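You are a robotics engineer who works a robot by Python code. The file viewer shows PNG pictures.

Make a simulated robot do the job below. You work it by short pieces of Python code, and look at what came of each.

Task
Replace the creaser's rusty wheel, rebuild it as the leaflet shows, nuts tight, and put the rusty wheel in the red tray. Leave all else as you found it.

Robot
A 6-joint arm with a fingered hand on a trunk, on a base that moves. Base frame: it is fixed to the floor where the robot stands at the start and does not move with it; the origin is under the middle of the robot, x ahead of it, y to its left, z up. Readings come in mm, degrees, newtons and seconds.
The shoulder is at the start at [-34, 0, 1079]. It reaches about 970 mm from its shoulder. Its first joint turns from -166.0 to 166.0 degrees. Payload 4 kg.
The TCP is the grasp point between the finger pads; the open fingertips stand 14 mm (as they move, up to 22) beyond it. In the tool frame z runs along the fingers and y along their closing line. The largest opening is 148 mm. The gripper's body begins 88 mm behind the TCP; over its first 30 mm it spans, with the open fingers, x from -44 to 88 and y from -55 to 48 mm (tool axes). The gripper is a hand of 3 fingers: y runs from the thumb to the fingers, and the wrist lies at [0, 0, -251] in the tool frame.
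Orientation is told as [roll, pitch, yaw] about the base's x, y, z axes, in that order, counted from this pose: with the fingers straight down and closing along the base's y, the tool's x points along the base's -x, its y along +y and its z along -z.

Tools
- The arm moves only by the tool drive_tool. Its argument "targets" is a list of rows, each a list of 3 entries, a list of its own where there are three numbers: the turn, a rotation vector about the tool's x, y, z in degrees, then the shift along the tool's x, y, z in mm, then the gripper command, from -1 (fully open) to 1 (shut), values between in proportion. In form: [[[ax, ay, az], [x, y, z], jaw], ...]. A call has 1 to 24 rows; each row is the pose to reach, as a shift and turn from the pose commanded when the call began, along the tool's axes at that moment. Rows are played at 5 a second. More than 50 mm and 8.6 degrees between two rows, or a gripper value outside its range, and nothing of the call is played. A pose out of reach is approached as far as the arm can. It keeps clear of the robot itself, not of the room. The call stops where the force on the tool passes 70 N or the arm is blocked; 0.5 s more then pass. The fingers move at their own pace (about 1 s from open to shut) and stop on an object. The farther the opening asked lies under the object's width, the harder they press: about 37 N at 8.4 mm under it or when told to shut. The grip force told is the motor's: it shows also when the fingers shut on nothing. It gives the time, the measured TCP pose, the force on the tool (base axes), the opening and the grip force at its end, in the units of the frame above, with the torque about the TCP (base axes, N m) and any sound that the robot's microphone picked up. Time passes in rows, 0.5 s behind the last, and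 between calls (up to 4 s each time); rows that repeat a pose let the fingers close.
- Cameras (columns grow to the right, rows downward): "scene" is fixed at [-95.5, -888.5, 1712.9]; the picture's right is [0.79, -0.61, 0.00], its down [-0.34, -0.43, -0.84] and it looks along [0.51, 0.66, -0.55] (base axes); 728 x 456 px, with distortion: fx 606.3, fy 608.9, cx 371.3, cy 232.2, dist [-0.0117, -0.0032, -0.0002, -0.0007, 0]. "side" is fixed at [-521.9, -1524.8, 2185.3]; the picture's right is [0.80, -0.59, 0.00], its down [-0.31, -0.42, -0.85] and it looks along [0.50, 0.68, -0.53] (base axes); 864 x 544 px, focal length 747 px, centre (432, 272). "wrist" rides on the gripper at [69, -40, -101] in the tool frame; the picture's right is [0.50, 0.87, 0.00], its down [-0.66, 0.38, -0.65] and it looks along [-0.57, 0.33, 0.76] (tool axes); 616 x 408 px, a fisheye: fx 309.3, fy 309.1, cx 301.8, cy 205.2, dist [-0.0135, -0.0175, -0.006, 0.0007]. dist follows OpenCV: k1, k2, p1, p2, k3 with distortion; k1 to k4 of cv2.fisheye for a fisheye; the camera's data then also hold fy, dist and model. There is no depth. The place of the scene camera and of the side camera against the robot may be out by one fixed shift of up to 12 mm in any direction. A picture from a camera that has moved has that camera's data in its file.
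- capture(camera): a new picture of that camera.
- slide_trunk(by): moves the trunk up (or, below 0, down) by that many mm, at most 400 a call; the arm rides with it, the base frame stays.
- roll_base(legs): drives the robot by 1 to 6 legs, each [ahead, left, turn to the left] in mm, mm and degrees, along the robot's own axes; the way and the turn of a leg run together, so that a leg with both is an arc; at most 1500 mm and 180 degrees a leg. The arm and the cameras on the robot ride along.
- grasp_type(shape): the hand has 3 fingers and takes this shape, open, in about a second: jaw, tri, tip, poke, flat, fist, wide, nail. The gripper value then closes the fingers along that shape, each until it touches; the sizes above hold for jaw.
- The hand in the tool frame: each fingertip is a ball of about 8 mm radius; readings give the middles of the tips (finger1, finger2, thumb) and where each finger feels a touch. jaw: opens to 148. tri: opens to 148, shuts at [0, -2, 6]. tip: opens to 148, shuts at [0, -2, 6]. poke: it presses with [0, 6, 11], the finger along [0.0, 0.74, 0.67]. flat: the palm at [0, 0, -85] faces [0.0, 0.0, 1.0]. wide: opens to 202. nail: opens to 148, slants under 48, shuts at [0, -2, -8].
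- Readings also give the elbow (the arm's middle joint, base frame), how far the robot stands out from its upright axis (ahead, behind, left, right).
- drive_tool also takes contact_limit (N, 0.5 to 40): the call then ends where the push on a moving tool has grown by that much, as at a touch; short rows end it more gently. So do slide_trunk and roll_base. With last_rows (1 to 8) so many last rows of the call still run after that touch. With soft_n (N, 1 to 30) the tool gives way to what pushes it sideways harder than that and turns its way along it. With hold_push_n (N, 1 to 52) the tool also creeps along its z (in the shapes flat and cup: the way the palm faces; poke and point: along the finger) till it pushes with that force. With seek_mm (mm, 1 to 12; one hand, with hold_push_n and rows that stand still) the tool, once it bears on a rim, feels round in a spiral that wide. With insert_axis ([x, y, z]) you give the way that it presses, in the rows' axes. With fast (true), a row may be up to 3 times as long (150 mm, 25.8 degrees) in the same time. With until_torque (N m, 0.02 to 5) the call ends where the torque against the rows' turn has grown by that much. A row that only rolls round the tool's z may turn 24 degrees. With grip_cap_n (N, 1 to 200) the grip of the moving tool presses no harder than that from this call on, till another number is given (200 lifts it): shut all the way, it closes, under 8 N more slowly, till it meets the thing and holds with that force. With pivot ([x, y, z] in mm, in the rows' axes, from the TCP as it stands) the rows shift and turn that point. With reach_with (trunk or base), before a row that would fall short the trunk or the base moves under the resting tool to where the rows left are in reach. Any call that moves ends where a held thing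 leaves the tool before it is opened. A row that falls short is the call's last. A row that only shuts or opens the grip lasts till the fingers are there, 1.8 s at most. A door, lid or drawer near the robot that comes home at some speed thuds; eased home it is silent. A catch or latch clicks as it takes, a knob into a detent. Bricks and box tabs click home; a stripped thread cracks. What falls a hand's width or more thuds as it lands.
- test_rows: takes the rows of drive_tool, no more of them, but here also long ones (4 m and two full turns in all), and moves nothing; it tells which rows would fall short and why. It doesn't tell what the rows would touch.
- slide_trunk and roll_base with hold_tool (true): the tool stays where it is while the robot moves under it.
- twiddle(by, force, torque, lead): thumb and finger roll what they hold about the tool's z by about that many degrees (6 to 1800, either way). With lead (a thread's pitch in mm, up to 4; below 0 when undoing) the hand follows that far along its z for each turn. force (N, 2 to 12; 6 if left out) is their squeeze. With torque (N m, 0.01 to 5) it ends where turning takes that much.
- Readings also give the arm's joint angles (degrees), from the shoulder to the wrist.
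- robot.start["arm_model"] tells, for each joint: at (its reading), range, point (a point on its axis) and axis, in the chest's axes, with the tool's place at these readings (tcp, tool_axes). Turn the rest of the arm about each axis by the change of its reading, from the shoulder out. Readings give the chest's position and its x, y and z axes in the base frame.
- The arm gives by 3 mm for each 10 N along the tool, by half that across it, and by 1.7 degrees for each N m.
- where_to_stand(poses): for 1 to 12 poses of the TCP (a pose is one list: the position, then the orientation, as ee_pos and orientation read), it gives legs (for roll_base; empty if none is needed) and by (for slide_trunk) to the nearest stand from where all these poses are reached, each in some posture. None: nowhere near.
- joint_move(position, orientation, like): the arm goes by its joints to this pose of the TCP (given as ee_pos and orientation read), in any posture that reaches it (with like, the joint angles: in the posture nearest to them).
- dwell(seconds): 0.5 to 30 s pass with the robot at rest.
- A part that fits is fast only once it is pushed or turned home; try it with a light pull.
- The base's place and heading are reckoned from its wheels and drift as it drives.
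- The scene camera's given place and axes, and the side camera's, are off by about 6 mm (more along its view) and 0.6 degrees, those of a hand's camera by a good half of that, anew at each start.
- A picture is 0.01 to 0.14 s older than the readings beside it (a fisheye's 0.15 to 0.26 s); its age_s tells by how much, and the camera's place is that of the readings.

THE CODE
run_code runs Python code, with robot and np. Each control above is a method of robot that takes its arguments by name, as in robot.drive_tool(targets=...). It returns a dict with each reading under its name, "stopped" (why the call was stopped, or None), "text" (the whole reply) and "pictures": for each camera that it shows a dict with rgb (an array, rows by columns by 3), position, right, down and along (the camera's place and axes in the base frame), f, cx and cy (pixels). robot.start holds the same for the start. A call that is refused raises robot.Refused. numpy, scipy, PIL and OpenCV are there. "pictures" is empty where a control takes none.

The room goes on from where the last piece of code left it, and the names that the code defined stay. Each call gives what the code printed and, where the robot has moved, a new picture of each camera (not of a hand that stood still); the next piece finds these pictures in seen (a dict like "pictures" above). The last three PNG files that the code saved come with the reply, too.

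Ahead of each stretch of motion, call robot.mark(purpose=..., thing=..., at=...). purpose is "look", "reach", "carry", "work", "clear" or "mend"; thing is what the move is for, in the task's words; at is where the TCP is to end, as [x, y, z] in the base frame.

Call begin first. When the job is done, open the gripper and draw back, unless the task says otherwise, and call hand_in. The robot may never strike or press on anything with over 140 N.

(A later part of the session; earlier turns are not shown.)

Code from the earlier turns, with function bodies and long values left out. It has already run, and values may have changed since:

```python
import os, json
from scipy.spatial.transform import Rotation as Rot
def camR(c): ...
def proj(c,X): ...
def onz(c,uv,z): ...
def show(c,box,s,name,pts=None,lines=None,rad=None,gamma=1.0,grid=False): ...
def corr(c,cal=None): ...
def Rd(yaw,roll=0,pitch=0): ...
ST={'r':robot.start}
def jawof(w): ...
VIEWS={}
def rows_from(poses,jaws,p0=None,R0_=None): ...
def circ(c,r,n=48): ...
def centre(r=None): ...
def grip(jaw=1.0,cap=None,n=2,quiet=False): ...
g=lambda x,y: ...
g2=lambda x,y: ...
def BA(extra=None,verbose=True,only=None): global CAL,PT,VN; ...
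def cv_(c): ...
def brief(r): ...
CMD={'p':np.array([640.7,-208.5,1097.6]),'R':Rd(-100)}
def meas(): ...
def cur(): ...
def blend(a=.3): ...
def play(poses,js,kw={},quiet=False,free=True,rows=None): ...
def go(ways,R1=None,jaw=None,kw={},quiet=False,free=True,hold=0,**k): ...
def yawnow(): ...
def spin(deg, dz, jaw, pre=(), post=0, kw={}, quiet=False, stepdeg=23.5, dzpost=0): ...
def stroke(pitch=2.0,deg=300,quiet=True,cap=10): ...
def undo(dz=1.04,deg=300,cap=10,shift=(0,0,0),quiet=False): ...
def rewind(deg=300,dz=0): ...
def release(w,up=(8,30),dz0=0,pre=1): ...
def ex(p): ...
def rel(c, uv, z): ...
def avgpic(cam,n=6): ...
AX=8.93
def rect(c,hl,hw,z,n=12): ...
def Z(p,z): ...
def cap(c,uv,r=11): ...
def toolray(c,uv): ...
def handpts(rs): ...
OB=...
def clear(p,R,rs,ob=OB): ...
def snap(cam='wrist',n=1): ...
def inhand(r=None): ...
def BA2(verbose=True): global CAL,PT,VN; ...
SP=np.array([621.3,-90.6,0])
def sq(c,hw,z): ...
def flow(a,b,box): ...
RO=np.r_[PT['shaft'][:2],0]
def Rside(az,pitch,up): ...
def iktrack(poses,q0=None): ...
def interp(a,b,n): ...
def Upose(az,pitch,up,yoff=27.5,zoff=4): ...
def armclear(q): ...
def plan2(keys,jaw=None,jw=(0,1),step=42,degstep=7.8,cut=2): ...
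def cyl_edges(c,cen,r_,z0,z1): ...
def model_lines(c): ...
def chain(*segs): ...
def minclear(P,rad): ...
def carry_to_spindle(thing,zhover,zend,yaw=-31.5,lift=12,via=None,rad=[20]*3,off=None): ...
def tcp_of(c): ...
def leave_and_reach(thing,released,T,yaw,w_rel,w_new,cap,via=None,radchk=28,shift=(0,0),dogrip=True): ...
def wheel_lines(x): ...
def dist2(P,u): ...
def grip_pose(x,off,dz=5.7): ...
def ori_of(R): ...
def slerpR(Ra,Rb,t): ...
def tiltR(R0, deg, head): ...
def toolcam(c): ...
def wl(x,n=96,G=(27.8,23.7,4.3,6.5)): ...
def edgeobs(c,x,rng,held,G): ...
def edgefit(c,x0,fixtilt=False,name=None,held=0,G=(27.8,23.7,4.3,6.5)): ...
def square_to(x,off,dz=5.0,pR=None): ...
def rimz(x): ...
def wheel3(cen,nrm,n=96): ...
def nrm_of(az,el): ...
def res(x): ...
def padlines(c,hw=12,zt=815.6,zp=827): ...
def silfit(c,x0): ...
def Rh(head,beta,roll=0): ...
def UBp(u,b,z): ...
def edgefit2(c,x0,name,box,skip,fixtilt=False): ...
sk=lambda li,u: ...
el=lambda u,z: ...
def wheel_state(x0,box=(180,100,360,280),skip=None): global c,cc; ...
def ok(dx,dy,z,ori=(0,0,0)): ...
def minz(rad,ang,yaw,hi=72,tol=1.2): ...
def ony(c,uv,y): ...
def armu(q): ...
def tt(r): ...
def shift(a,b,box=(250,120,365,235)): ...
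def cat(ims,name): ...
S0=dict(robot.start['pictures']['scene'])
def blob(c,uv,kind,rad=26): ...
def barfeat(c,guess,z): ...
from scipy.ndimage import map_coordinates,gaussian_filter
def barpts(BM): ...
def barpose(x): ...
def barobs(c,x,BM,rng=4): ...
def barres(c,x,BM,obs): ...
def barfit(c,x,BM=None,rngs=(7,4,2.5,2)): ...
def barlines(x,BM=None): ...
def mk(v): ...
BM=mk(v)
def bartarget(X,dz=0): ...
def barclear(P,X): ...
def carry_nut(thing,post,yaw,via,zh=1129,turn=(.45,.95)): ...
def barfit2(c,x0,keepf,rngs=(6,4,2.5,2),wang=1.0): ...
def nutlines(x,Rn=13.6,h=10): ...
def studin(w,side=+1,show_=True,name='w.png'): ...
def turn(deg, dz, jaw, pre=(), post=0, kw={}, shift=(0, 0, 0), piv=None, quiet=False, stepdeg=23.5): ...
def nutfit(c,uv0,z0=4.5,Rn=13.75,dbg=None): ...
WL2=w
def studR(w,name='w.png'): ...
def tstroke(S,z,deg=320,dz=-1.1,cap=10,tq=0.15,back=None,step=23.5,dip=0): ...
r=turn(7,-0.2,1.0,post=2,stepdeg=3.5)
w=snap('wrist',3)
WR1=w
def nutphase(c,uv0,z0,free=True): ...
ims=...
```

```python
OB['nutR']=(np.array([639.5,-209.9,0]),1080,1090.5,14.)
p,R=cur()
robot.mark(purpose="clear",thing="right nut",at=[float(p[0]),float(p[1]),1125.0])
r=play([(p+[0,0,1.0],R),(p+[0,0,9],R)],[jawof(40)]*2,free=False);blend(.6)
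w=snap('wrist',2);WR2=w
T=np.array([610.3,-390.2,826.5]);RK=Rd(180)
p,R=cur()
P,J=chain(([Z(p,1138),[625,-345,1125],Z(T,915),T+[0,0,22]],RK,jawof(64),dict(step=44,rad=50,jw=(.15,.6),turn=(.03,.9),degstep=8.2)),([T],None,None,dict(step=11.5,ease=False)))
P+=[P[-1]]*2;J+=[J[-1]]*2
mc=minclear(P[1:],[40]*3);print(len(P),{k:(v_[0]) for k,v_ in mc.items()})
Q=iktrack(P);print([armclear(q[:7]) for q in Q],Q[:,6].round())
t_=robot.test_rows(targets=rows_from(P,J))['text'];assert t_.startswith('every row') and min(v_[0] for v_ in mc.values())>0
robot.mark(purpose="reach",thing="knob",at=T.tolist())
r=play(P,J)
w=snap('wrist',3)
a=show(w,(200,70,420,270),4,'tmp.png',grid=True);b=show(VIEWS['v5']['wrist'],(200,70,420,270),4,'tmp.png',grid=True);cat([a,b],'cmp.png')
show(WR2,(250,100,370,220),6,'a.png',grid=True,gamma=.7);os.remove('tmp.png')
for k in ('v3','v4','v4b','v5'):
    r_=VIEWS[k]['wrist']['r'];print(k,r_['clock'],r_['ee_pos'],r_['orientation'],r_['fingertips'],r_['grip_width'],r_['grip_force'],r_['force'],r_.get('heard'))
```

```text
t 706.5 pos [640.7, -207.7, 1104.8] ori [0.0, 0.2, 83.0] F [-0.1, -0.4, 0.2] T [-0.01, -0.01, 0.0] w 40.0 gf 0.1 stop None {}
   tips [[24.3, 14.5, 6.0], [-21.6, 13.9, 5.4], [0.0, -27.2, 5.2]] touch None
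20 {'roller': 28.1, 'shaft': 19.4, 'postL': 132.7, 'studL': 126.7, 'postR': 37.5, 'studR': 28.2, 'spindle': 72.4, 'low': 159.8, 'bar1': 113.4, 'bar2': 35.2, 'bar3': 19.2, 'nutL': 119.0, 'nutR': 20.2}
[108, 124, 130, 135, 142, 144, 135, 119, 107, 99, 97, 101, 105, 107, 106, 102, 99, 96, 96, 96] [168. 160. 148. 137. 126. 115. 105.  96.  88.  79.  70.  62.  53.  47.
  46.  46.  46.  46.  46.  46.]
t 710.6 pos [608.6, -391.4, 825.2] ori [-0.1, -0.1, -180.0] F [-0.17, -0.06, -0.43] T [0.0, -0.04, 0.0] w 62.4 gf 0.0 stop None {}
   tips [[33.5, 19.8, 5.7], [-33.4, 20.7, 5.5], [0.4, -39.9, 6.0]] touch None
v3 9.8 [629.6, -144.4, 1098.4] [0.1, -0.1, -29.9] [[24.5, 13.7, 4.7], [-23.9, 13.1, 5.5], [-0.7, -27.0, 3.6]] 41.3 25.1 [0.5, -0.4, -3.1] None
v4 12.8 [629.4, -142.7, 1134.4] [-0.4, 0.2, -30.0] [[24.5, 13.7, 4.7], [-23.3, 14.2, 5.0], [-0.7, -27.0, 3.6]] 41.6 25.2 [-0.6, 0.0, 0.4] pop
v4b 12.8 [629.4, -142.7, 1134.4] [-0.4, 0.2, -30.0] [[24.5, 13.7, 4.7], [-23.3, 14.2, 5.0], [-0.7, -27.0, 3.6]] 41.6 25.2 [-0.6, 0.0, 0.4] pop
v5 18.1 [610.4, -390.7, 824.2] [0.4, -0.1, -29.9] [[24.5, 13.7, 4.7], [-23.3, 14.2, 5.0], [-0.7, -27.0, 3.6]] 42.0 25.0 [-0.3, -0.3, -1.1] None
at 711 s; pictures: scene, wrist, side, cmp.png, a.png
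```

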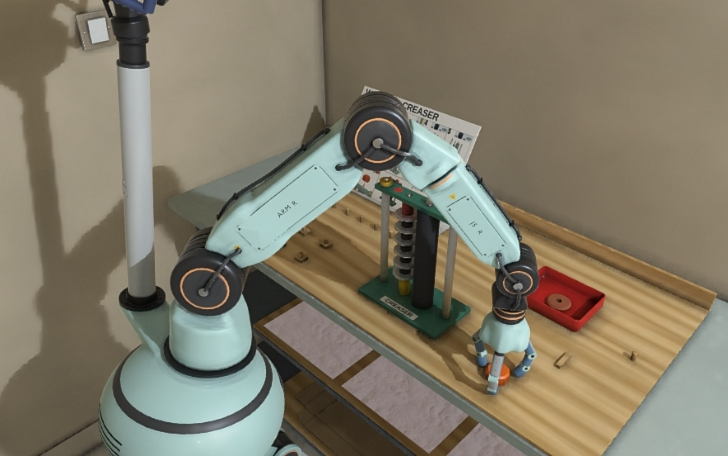

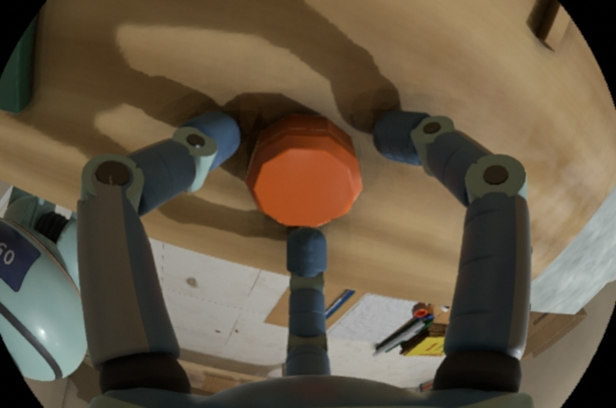

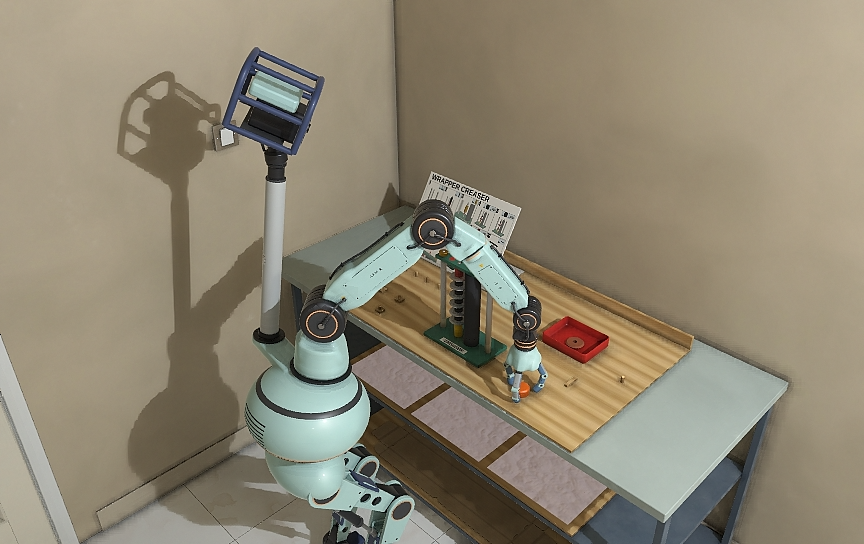

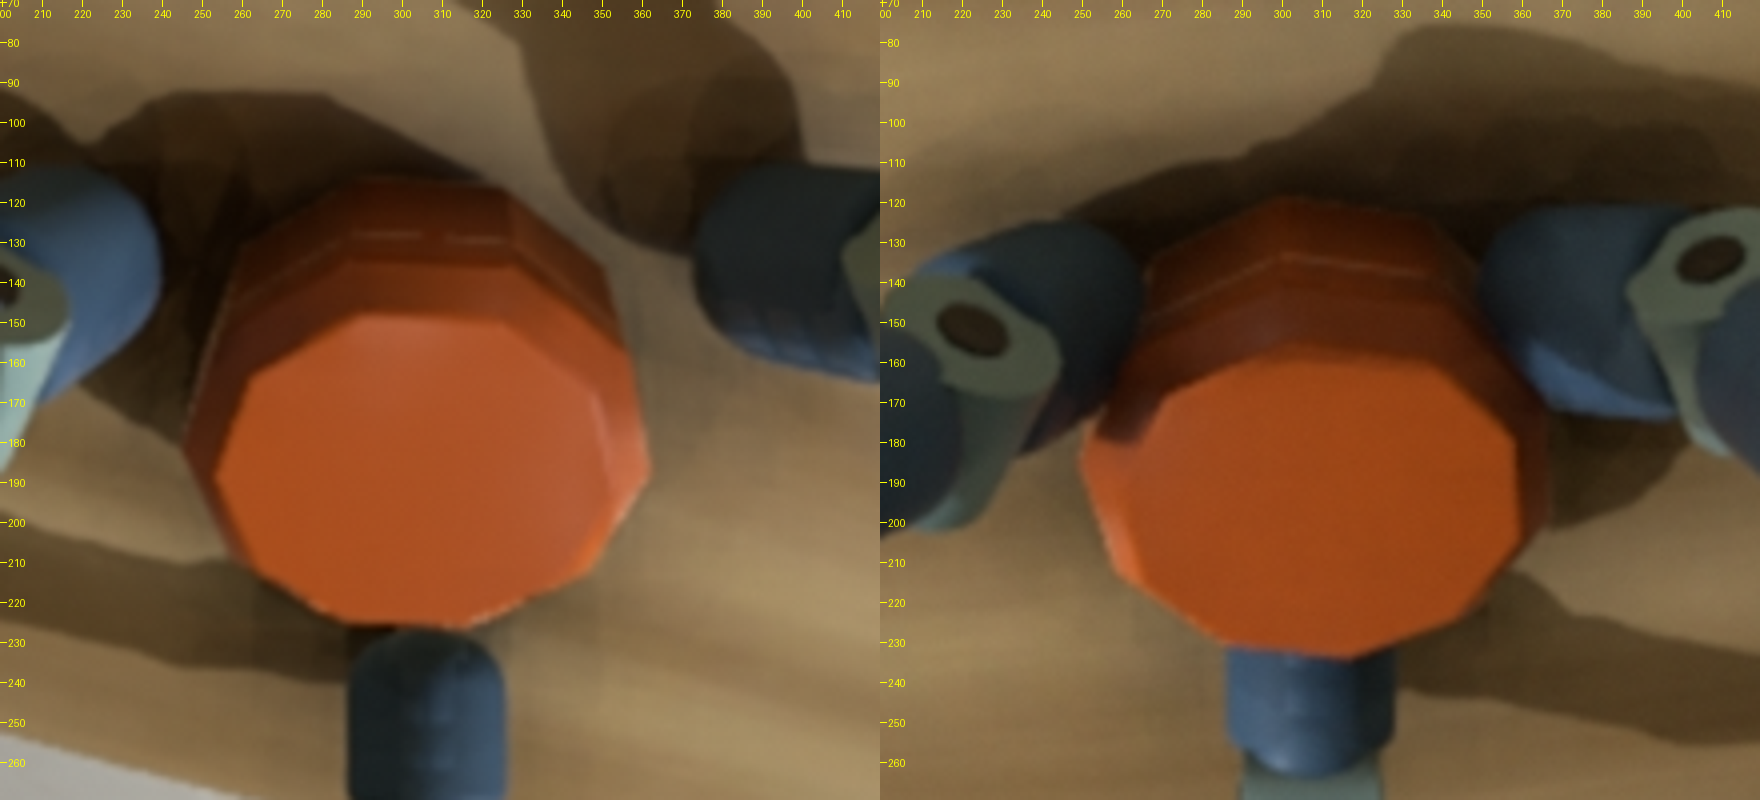

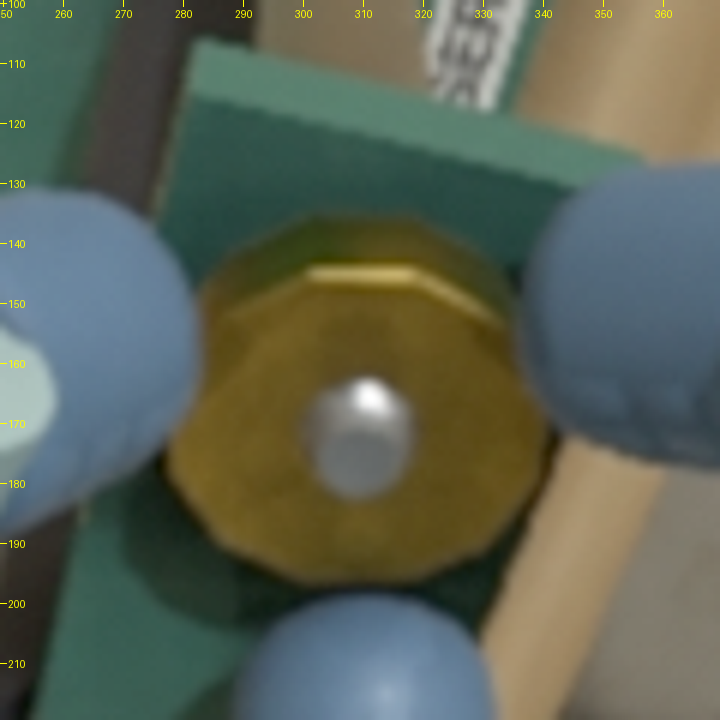

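```python
def polyfit_(c,verts,z):
    tc=toolcam(c);X=np.array([onz(tc,u,z) for u in verts])[:,:2];A=np.c_[2*X,np.ones(len(X))];s_=np.linalg.lstsq(A,(X**2).sum(1),rcond=None)[0];return np.r_[s_[:2],np.sqrt(s_[2]+s_[0]**2+s_[1]**2)]
vn=[(289.5,148),(325,150),(348.5,167.5),(353,193),(340,215),(313,226),(284,224.5),(262,211),(253.3,189),(262,164.5)]
vr=[(298,158.5),(335,161),(358,179.5),(360,204),(344,224),(317,234),(288,230.5),(266,216),(261,193),(271,169)]
for z in(-7,-8,-9,-10): print(z,polyfit_(w,vn,z),polyfit_(VIEWS['v5']['wrist'],vr,z))
kc=polyfit_(w,vn,-8)
p,R=cur();q=p+R@np.r_[kc[:2]-[0,0.3],0];print(q-p)
r=play([(q,R)]*5,[jawof(60),1,1,1,1],kw=dict(grip_cap_n=25),free=False);tt(r);print(inhand())
w=snap('wrist',3);WK1=w
a=show(w,(230,100,390,250),5.5,'tmp.png',grid=True);b=show(VIEWS['v3']['wrist'],(230,100,390,250),5.5,'tmp.png',grid=True);cat([a,b],'cmp.png');os.remove('tmp.png')
```

```text
-7 [ 2.78 -3.81 19.46] [ 0.55  0.69 19.84]
-8 [ 3.46 -4.2  19.25] [ 1.25  0.24 19.63]
-9 [ 4.13 -4.6  19.04] [ 1.95 -0.2  19.42]
-10 [ 4.81 -5.   18.83] [ 2.65 -0.65 19.2 ]
[3.46 4.5  0.  ]
t 712.5 pos [612.7, -384.8, 827.0] ori [-0.1, -0.1, -180.0] F [0.1, 0.25, -0.15] T [0.0, 0.0, 0.02] w 42.2 gf 25.2 stop None {}
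   tips [[22.5, 12.8, 4.7], [-26.1, 14.2, 4.9], [-0.2, -25.6, 5.5]] touch [[18.6, 11.5, 4.1], [-22.0, 12.5, 2.4], [-1.8, -22.1, 3.2]]
  tip r 25.9 z 4.7 touch r 21.9 lat 0.8 z 4.1
  tip r 29.7 z 4.9 touch r 25.3 lat -0.5 z 2.4
  tip r 25.6 z 5.5 touch r 22.1 lat -1.6 z 3.2
[-2.15  1.46  5.03]
at 713 s; pictures: scene, wrist, side, cmp.png
```

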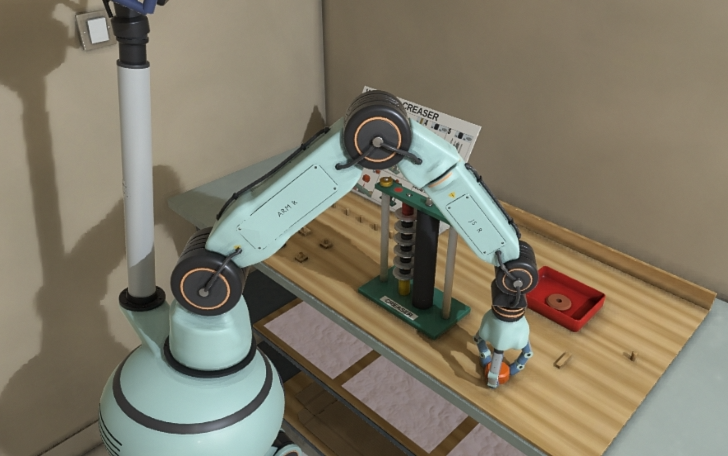

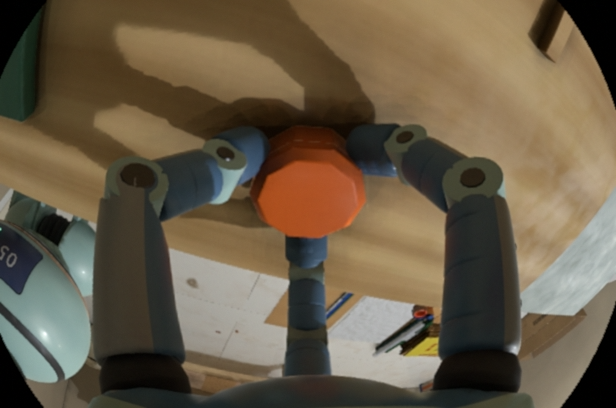

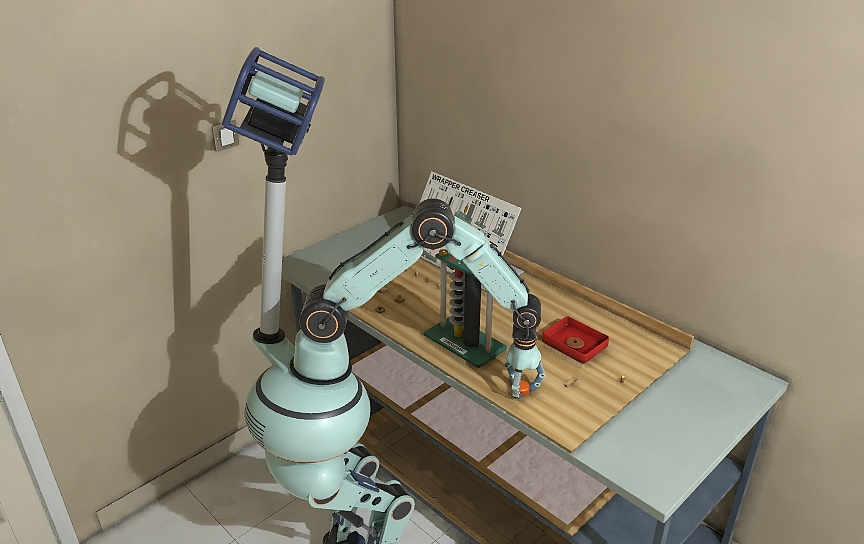

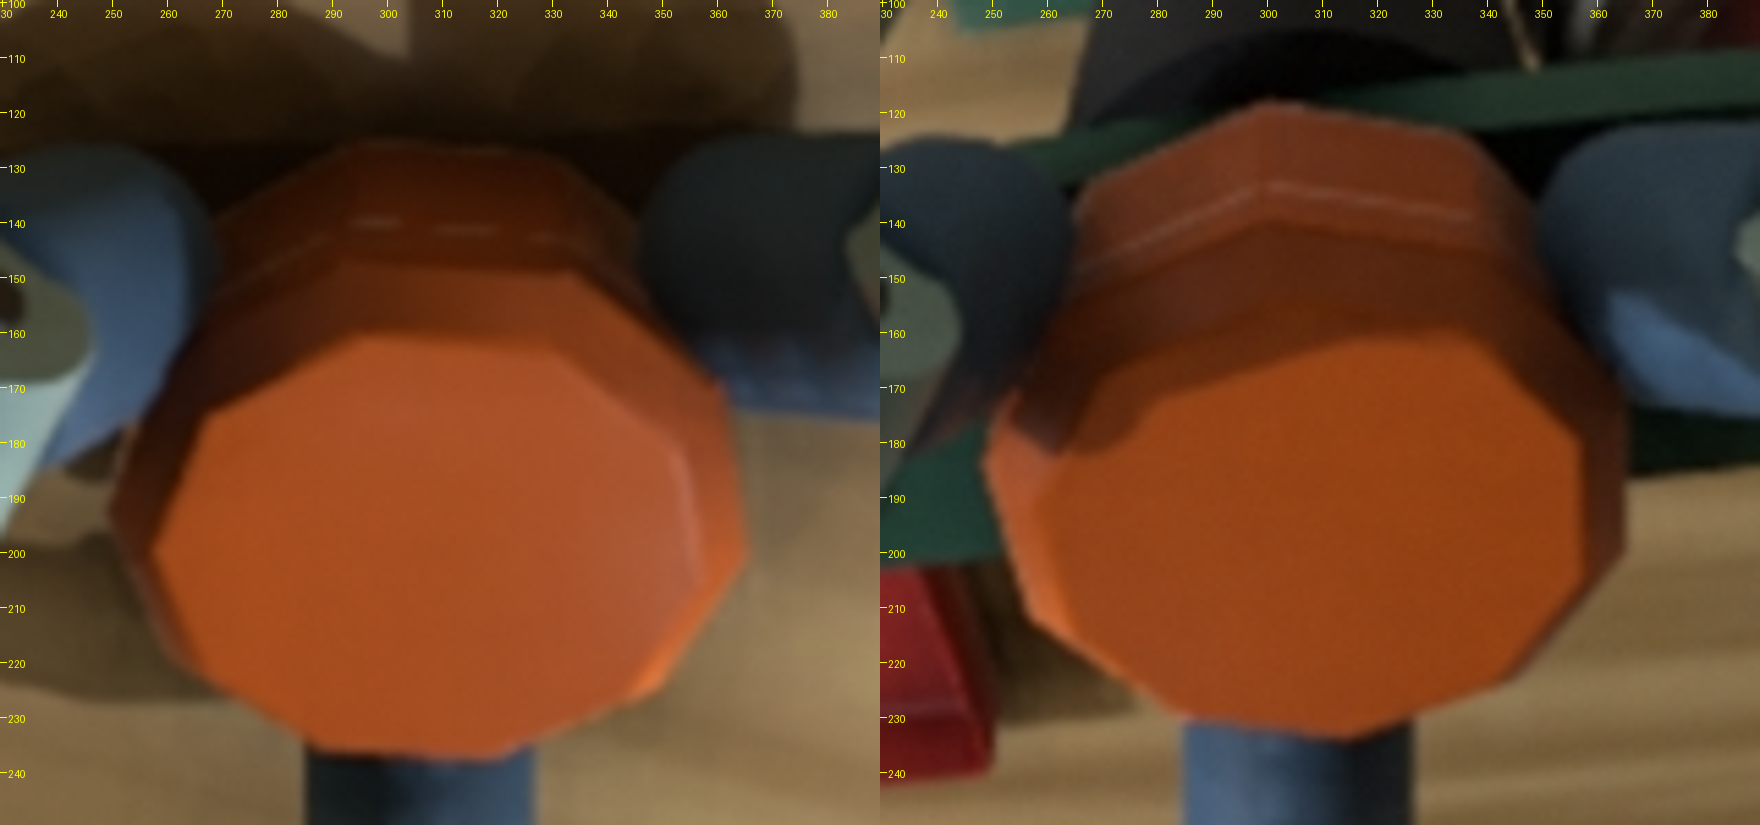

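```python
vk=[(295,160.5),(330,163),(353.5,181),(357,206),(344,227),(318,238),(287,236),(265,221),(257.5,200),(267,175.5)]
for z in(-5,-6,-7,-8): print(z,polyfit_(w,vk,z))
KO=np.array([-2.3,1.3,0])
blend(.4);p,R=cur();RK=Rd(180);T=np.r_[RO[:2]+[0.4,0.3]-(RK@KO)[:2],1133.]
robot.mark(purpose="carry",thing="knob",at=[float(T[0]),float(T[1]),1100.0])
P,J=chain(([p+[0,0,10]],None,None,dict(step=6,ease=False)),([Z(p,900),[615,-350,1135],Z(T,1146)+[-2,-28,0],T],RK,None,dict(step=44,rad=55)))
P+=[P[-1]]*3;J+=[J[-1]]*3
mc=minclear(P,[30]*3);print(len(P),T,{k:(v_[0]) for k,v_ in mc.items()})
assert min(v_[0] for v_ in mc.values())>15 and robot.test_rows(targets=rows_from(P,J))['text'].startswith('every row')
r=play(P,J);print(inhand())
w=snap('wrist',3);WK2=w;wc=corr(w)
show(wc,(180,0,440,260),4,'w.png',lines=[circ(Z(RO,1093),5),circ(Z(RO,1080),8.2),circ(Z(SP,1080),6.6)],grid=True,gamma=.8)
```

```text
-5 [-3.25  1.72 20.77]
-6 [-2.52  1.27 20.55]
-7 [-1.8   0.83 20.33]
-8 [-1.08  0.38 20.11]
18 [ 632.38 -142.32 1133.  ] {'roller': 48.7, 'shaft': 30.4, 'postL': 86.1, 'studL': 78.7, 'postR': 56.3, 'studR': 35.1, 'spindle': 39.6, 'low': 171.5, 'bar1': 66.6, 'bar2': 37.0, 'bar3': 44.5, 'nutL': 70.7, 'nutR': 35.9}
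t 716.2 pos [632.1, -142.2, 1132.8] ori [-0.1, -0.1, -180.0] F [0.46, 0.45, -0.62] T [0.0, 0.04, 0.01] w 42.6 gf 24.9 stop None {}
   tips [[22.5, 12.8, 4.7], [-25.6, 15.4, 5.5], [-0.5, -24.2, 5.0]] touch [[18.7, 11.6, 4.3], [-22.7, 12.5, 4.3], [-1.2, -20.2, 2.2]]
[-2.18  2.49  5.07]
at 716 s; pictures: scene, wrist, side, w.png
```

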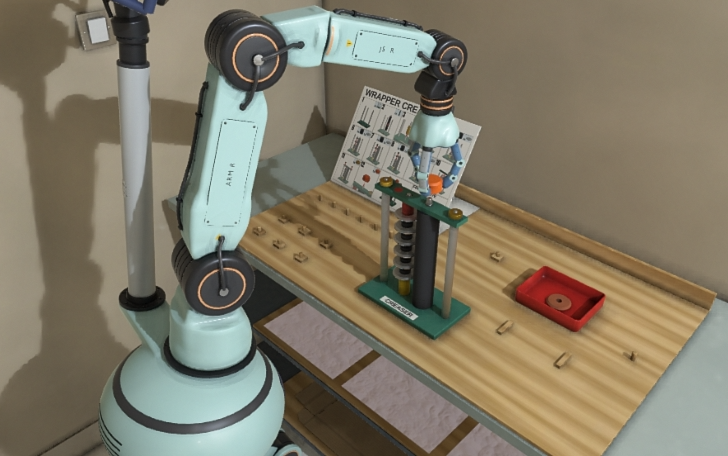

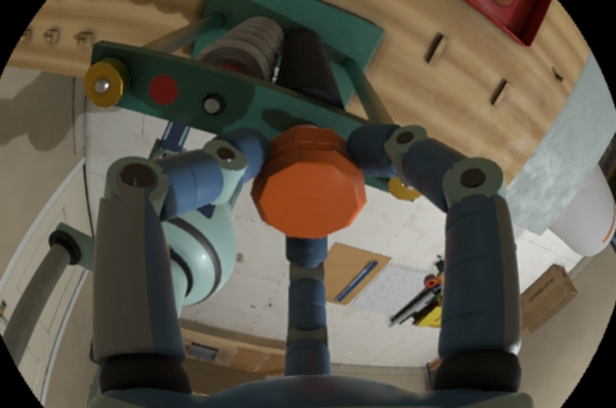

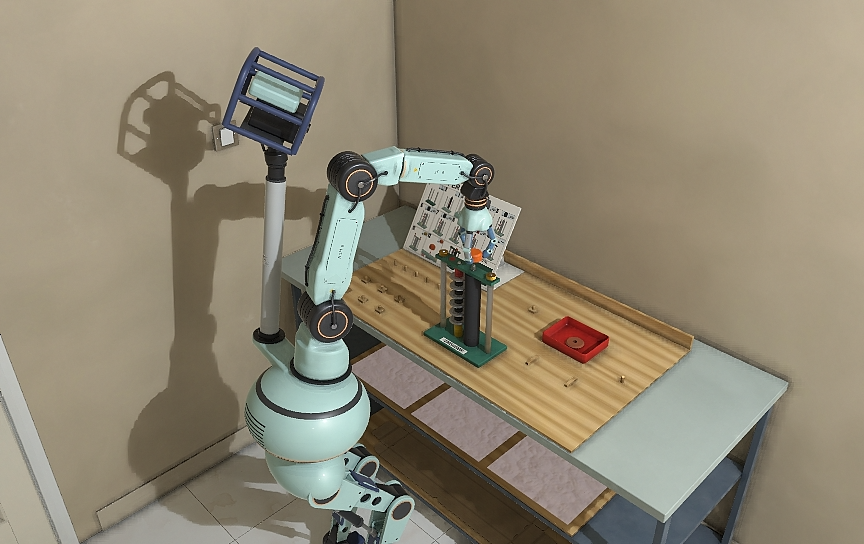

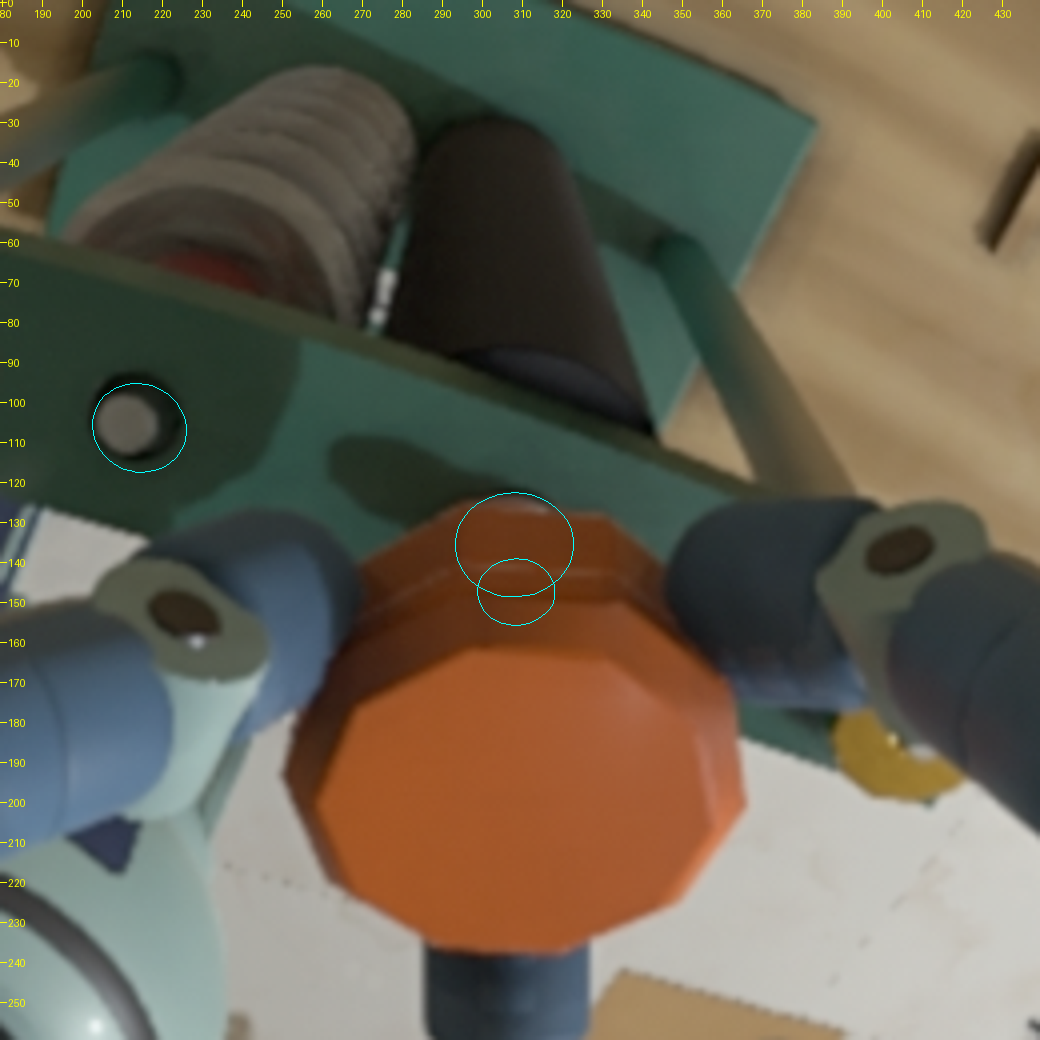

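```python
def shaftin(w,name='w.png'):
    wc=corr(w);tc=toolcam(w);Mw=camR(wc).T@camR(tc);tw=wc['position']-Mw@tc['position']
    Rb=Rd(AX-90-.3);x0=np.r_[Mw.T@(np.array([625.6,-119.1,1079.8])-tw),Rot.from_matrix(Mw.T@Rb).as_euler('xyz',degrees=True)]
    t,Q=barpose(x0)
    def kf(X,k):
        u=proj(tc,t+Q@X)[0]
        if k in(2,3,6): return False
        if k in(0,1): return True
        return (u[0]<215 and u[1]<140) or (360<u[0]<388 and u[1]>182)
    x1,n_,e_=barfit2(w,x0,kf,rngs=(4,3,2,2))
    t,Rbt=barpose(x1);sh=t+Rbt@np.array([BM['s'][2],0,0]);print('x0',x0,'fit',x1,n_,e_,'shaft base in tool',sh)
    show(tc,(70,20,440,250),4,name,lines=barlines(x1),gamma=.6)
    return sh,x1
sh_,x1=shaftin(w)
vk=[(297,161.3),(332,164.3),(354.5,182),(358,206.5),(344.5,227.5),(318,238),(287,236),(266,221),(258.7,200.5),(268.5,176.5)]
print([polyfit_(w,vk,z) for z in(-5.5,-6.5)],CMD['p'])
```

```text
x0 [ -6.33 -22.26  52.26   0.02  -0.16 -98.49] fit [ -4.9  -23.42  51.32  -0.66  -0.04 -97.92] 82 0.1035777690100666 shaft base in tool [-1.4   1.73 51.3 ]
[array([-2.89,  2.01, 20.53]), array([-2.16,  1.55, 20.31])] [ 632.3  -142.29 1132.94]
at 716 s; pictures: w.png
```

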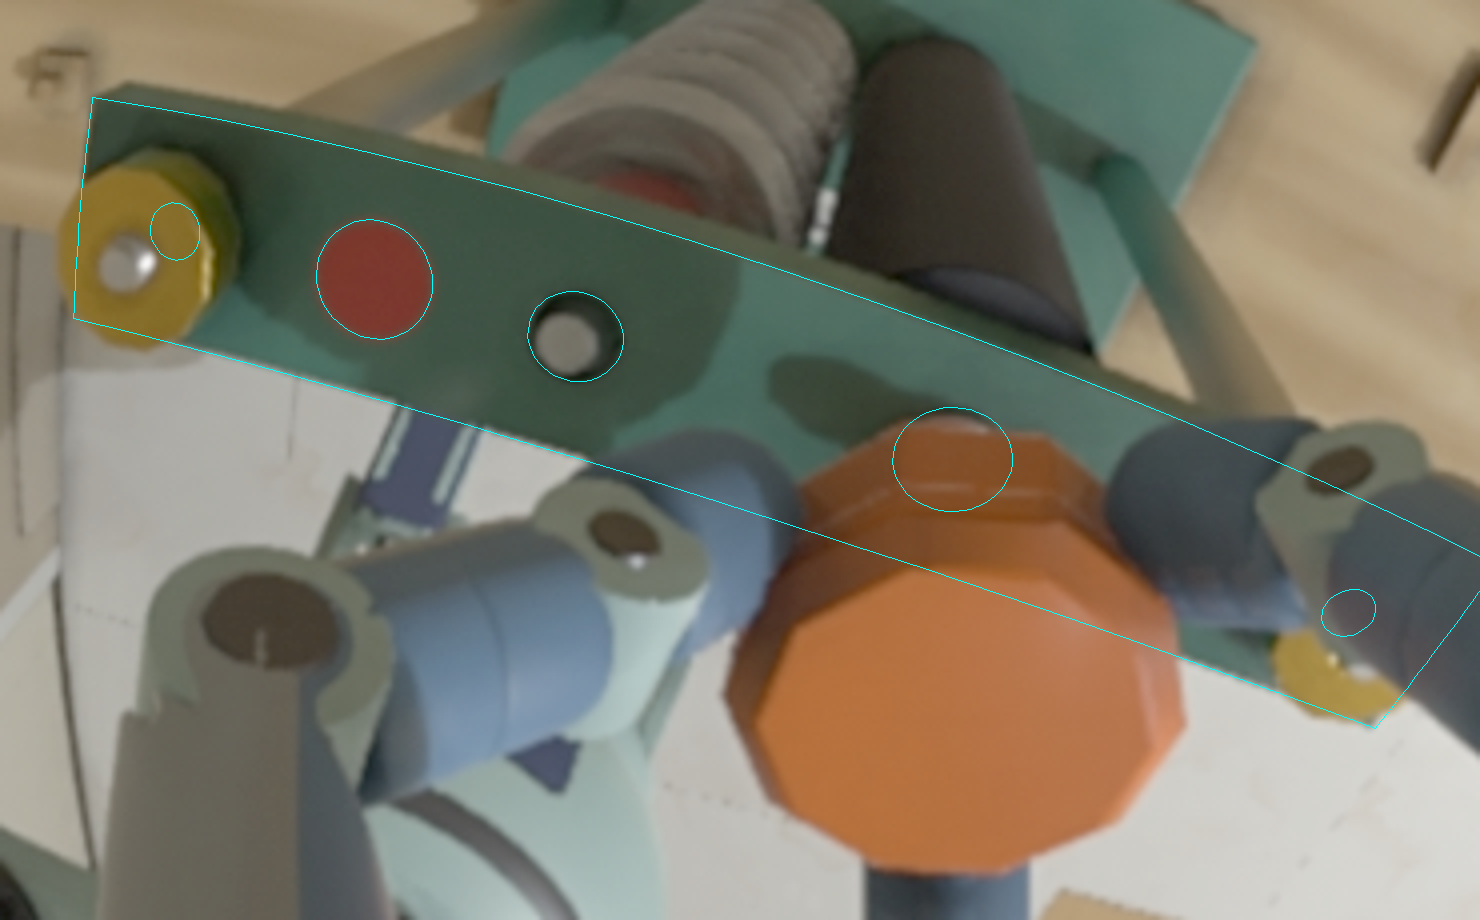

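```python
p,R=cur();q=p+R@np.array([0.6,0.1,0])
zs_=[1126,1120,1115,1112,1109.5,1107,1105,1103,1101,1099]
r=play([(Z(q,z),R) for z in zs_],[1.0]*len(zs_),kw=dict(contact_limit=5),free=False);tt(r);print(CMD['p'],inhand(),r.get('heard'))
w=snap('wrist',3);sh_,x1=shaftin(w);s=snap('scene',4)
cat([show(s,(395,165,470,235),10,'tmp.png'),show(S0,(395,165,470,235),10,'tmp.png')],'cmp.png');os.remove('tmp.png')
```

```text
t 718.7 pos [633.7, -141.7, 1098.8] ori [-0.1, 0.0, -180.0] F [-1.2, 0.9, 1.4] T [0.03, -0.04, 0.0] w 42.3 gf 25.2 stop None {'heard': 'snap'}
   tips [[21.9, 13.6, 5.1], [-25.6, 15.4, 5.5], [0.0, -25.4, 4.8]] touch [[18.1, 11.9, 3.6], [-21.6, 12.4, 4.1], [-1.1, -20.6, 2.5]]
  tip r 25.8 z 5.1 touch r 21.7 lat 0.6 z 3.6
  tip r 29.9 z 5.5 touch r 24.9 lat 0.5 z 4.1
  tip r 25.4 z 4.8 touch r 20.6 lat -1.1 z 2.5
[ 632.9  -142.39 1099.  ] [-2.34  1.56  5.13] snap
x0 [ -7.74 -23.33  19.67   0.02  -0.11 -98.5 ] fit [ -6.2  -24.14  18.36  -0.17  -0.36 -98.11] 65 0.16468476081823186 shaft base in tool [-2.62  1.   18.2 ]
at 719 s; pictures: scene, wrist, side, w.png, cmp.png
```

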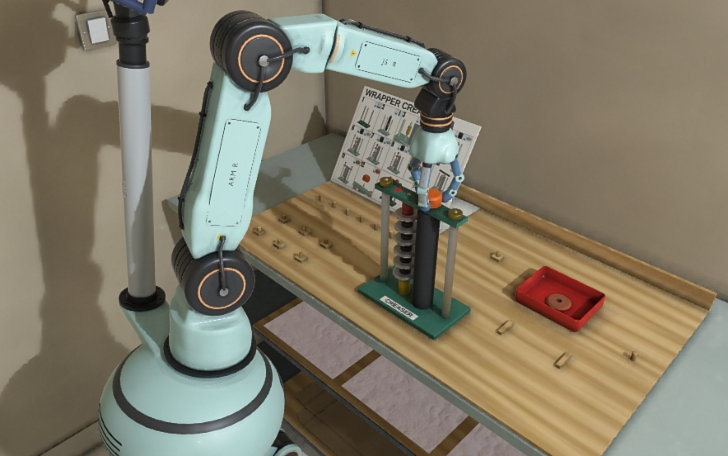

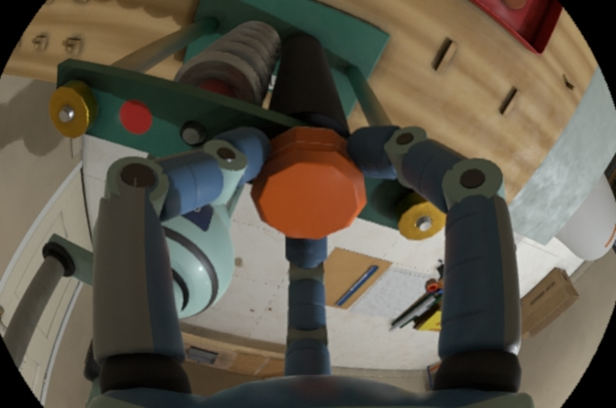

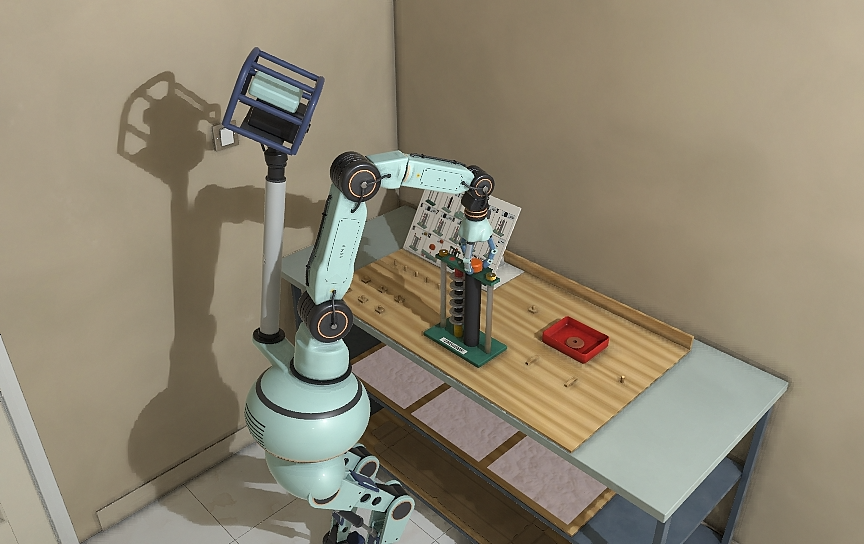

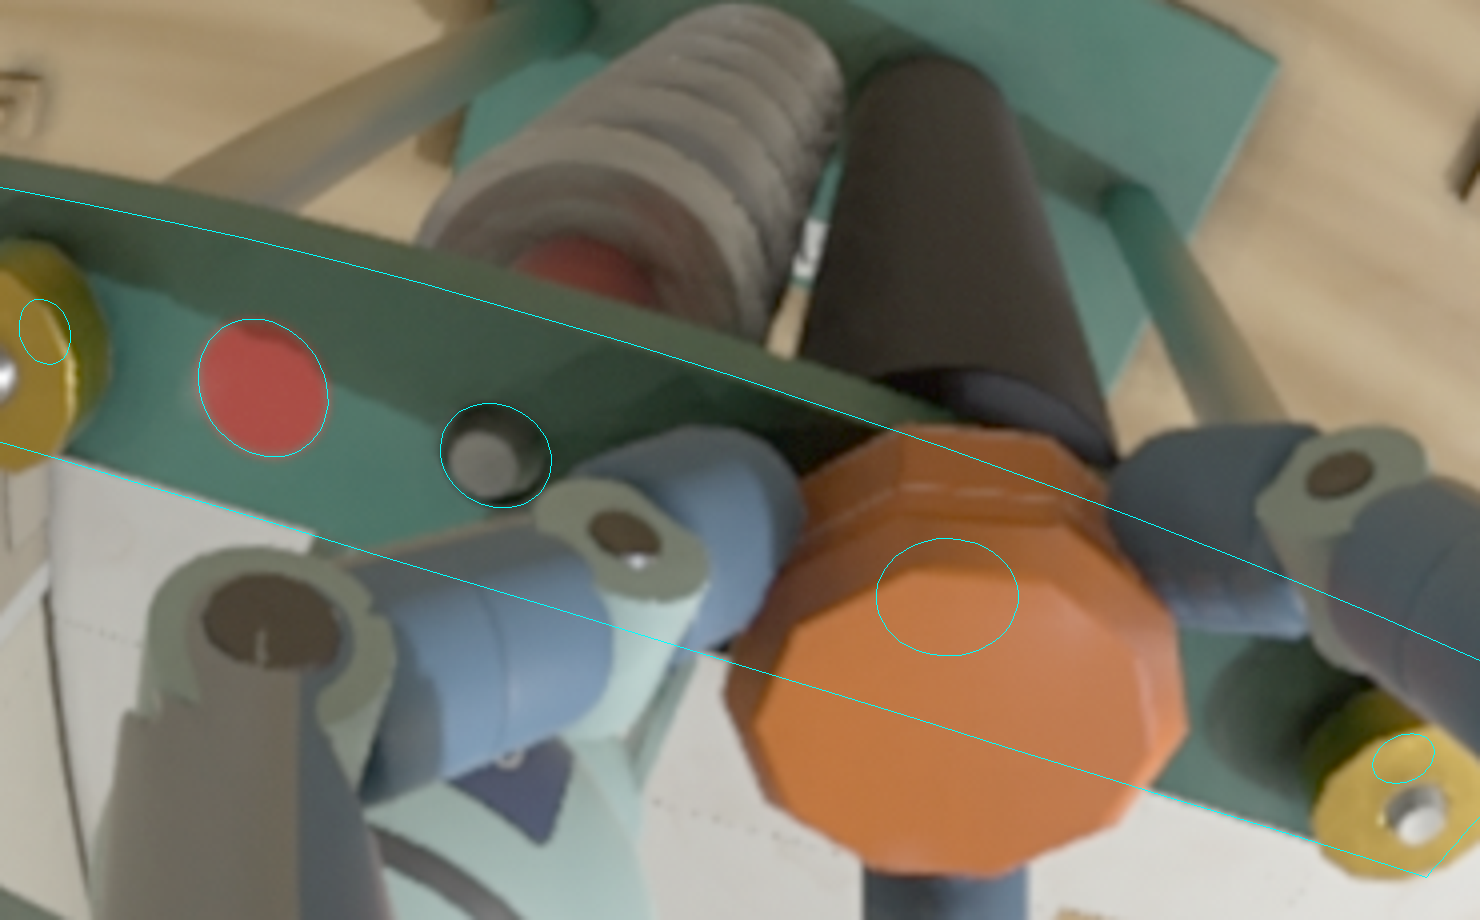

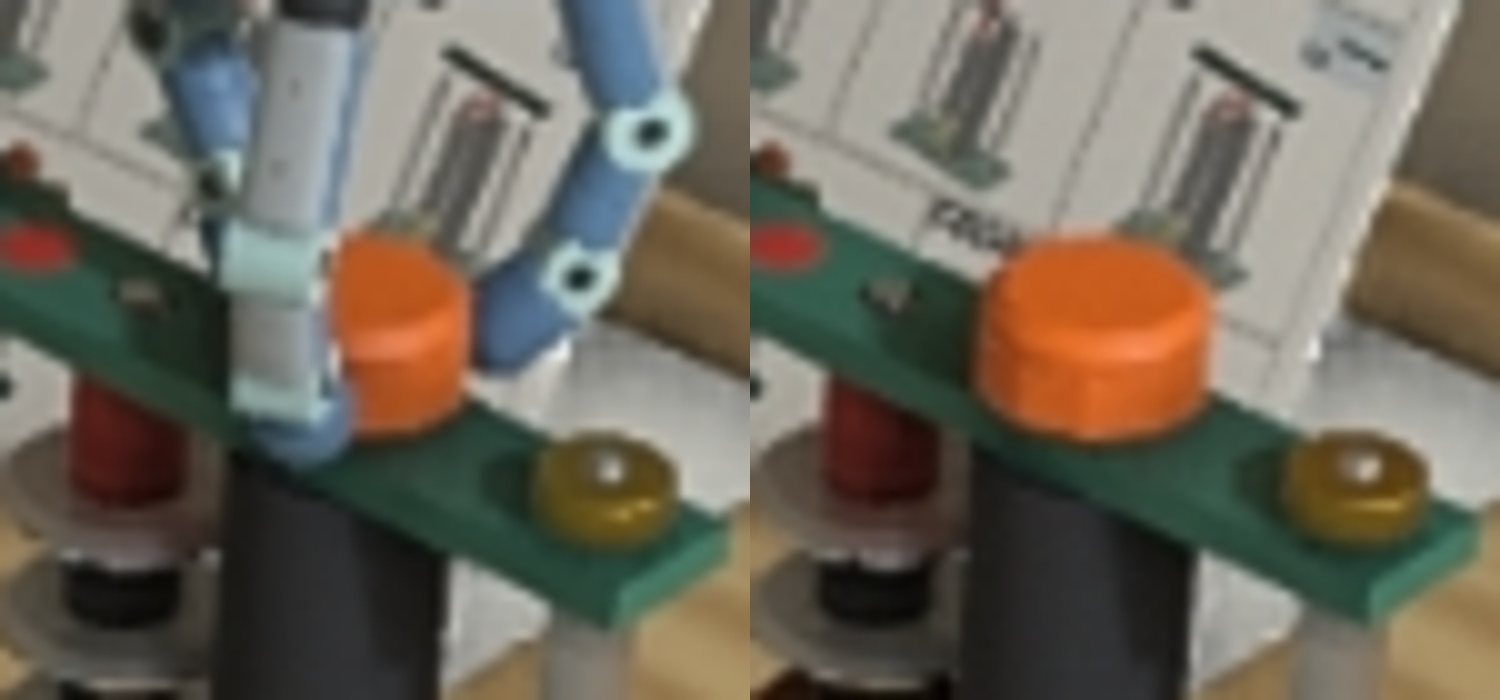

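```python
p,R=cur()
robot.mark(purpose="work",thing="knob",at=p.tolist())
r=play([(p+[0,0,-1.7],R),(p+[0,0,-3.4],R),(p+[0,0,-3.4],R)],[1.0]*3,free=False);print(r['force'],r.get('heard'))
r=play([(p+[0,0,-1],R),(p+[0,0,0.7],R),(p+[0,0,1.5],R),(p+[0,0,1.5],R),(p+[0,0,1.5],R)],[1.0]*5,free=False);print(r['force'],r.get('mean force'),r.get('heard'))
```

```text
t 719.3 pos [631.9, -142.1, 1098.9] ori [-0.1, 0.0, -180.0] F [-1.6, 1.5, 10.0] T [0.02, 0.03, 0.0] w 42.5 gf 24.9 stop None {}
   tips [[21.9, 13.6, 5.1], [-25.6, 15.4, 5.5], [0.0, -25.4, 4.8]] touch [[18.0, 12.2, 4.6], [-21.7, 11.6, 4.4], [-0.8, -21.1, 3.8]]
[-1.6, 1.5, 10.0] None
t 720.4 pos [631.7, -141.4, 1098.1] ori [-0.2, -0.1, -180.0] F [-2.06, 1.82, -4.99] T [0.04, -0.01, 0.0] w 42.4 gf 24.8 stop None {}
   tips [[21.9, 13.6, 5.1], [-25.6, 15.4, 5.5], [0.0, -25.4, 4.8]] touch [[17.2, 11.5, 4.3], [-22.0, 13.4, 4.0], [-0.9, -22.0, 2.8]]
[-1.4, 2.5, -4.3] [-2.06, 1.82, -4.99] None
at 720 s; pictures: scene, wrist, side
```

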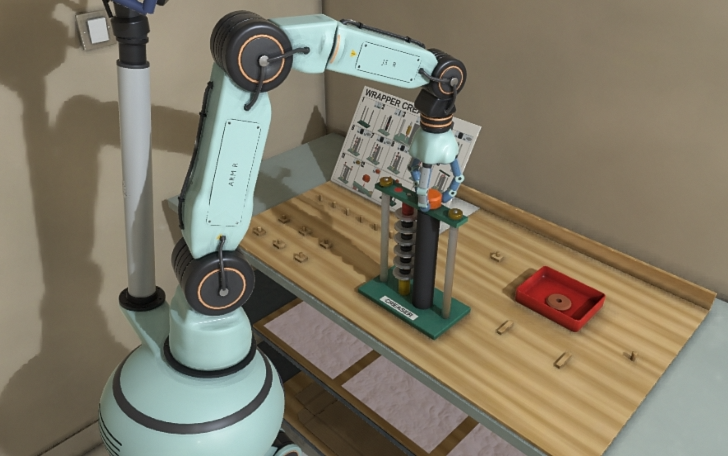

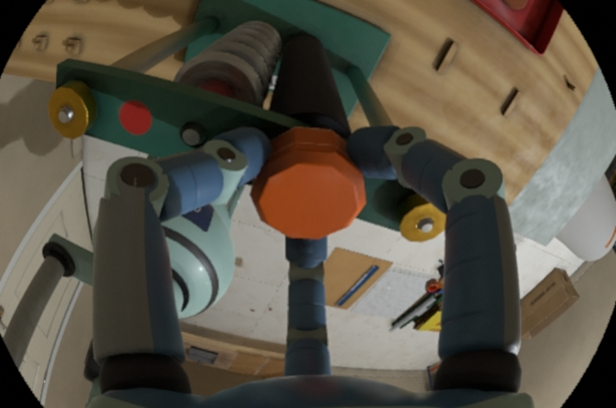

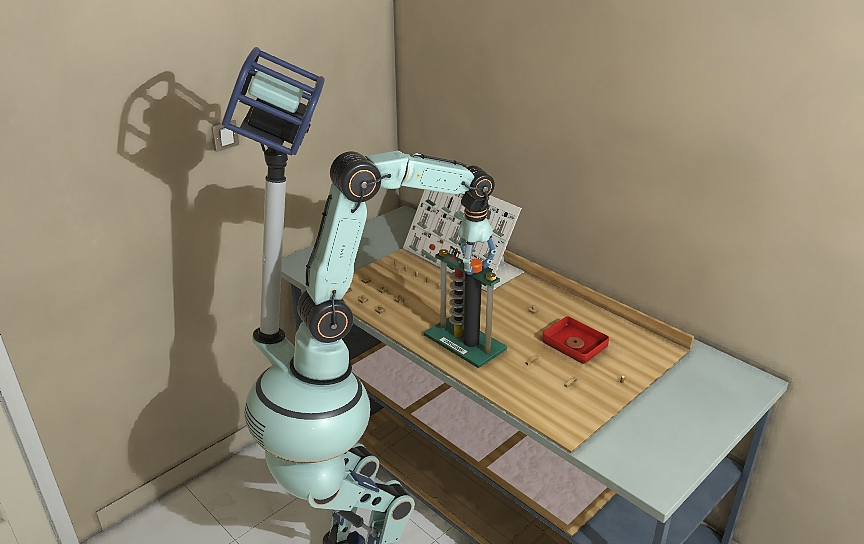

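```python
p,R=cur();p=p+[-0.3,0.3,-1.4];j=jawof(62);E=np.array([520.,-70,1215])
robot.mark(purpose="clear",thing="knob",at=E.tolist())
sv=(CMD['p'].copy(),ST['jaw']);CMD['p']=p+[0,0,12];ST['jaw']=j
P2,J2=chain(([Z(p,1165),E],Rd(-150),-1.0,dict(step=40,rad=45,jw=(.25,1),turn=(.25,1))))
CMD['p'],ST['jaw']=sv
P=[(p,R),(p+[0,0,12],R)]+P2;J=[j,j]+J2
print(len(P),robot.test_rows(targets=rows_from(P,J))['text'][:40],{k:v_[0] for k,v_ in minclear(P,[40]*3).items()})
r=play(P,J);print(r.get('heard'))
s=snap('scene',5);sd=snap('side',4);w=snap('wrist',3)
cat([show(s,(350,160,490,345),6,'tmp.png'),show(S0,(350,160,490,345),6,'tmp.png')],'cmp.png')
cat([show(s,(200,60,728,456),1.8,'tmp.png'),show(S0,(200,60,728,456),1.8,'tmp.png')],'all.png');os.remove('tmp.png')
```

```text
9 every row is in reach
fingertips at the  {'roller': 18.8, 'shaft': 21.5, 'postL': 61.2, 'studL': 57.0, 'postR': 42.4, 'studR': 41.3, 'spindle': 5.7, 'low': 137.6, 'bar1': 42.2, 'bar2': 3.1, 'bar3': 23.0, 'nutL': 49.1, 'nutR': 31.4}
t 722.7 pos [522.5, -69.5, 1215.0] ori [0.1, 0.1, -149.7] F [0.5, -0.6, -0.6] T [0.02, -0.01, 0.0] w 142.9 gf 0.0 stop None {}
   tips [[72.5, 41.8, 5.9], [-71.2, 41.0, 5.4], [0.0, -80.7, 6.1]] touch None
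None
at 723 s; pictures: scene, wrist, side, cmp.png, all.png
```

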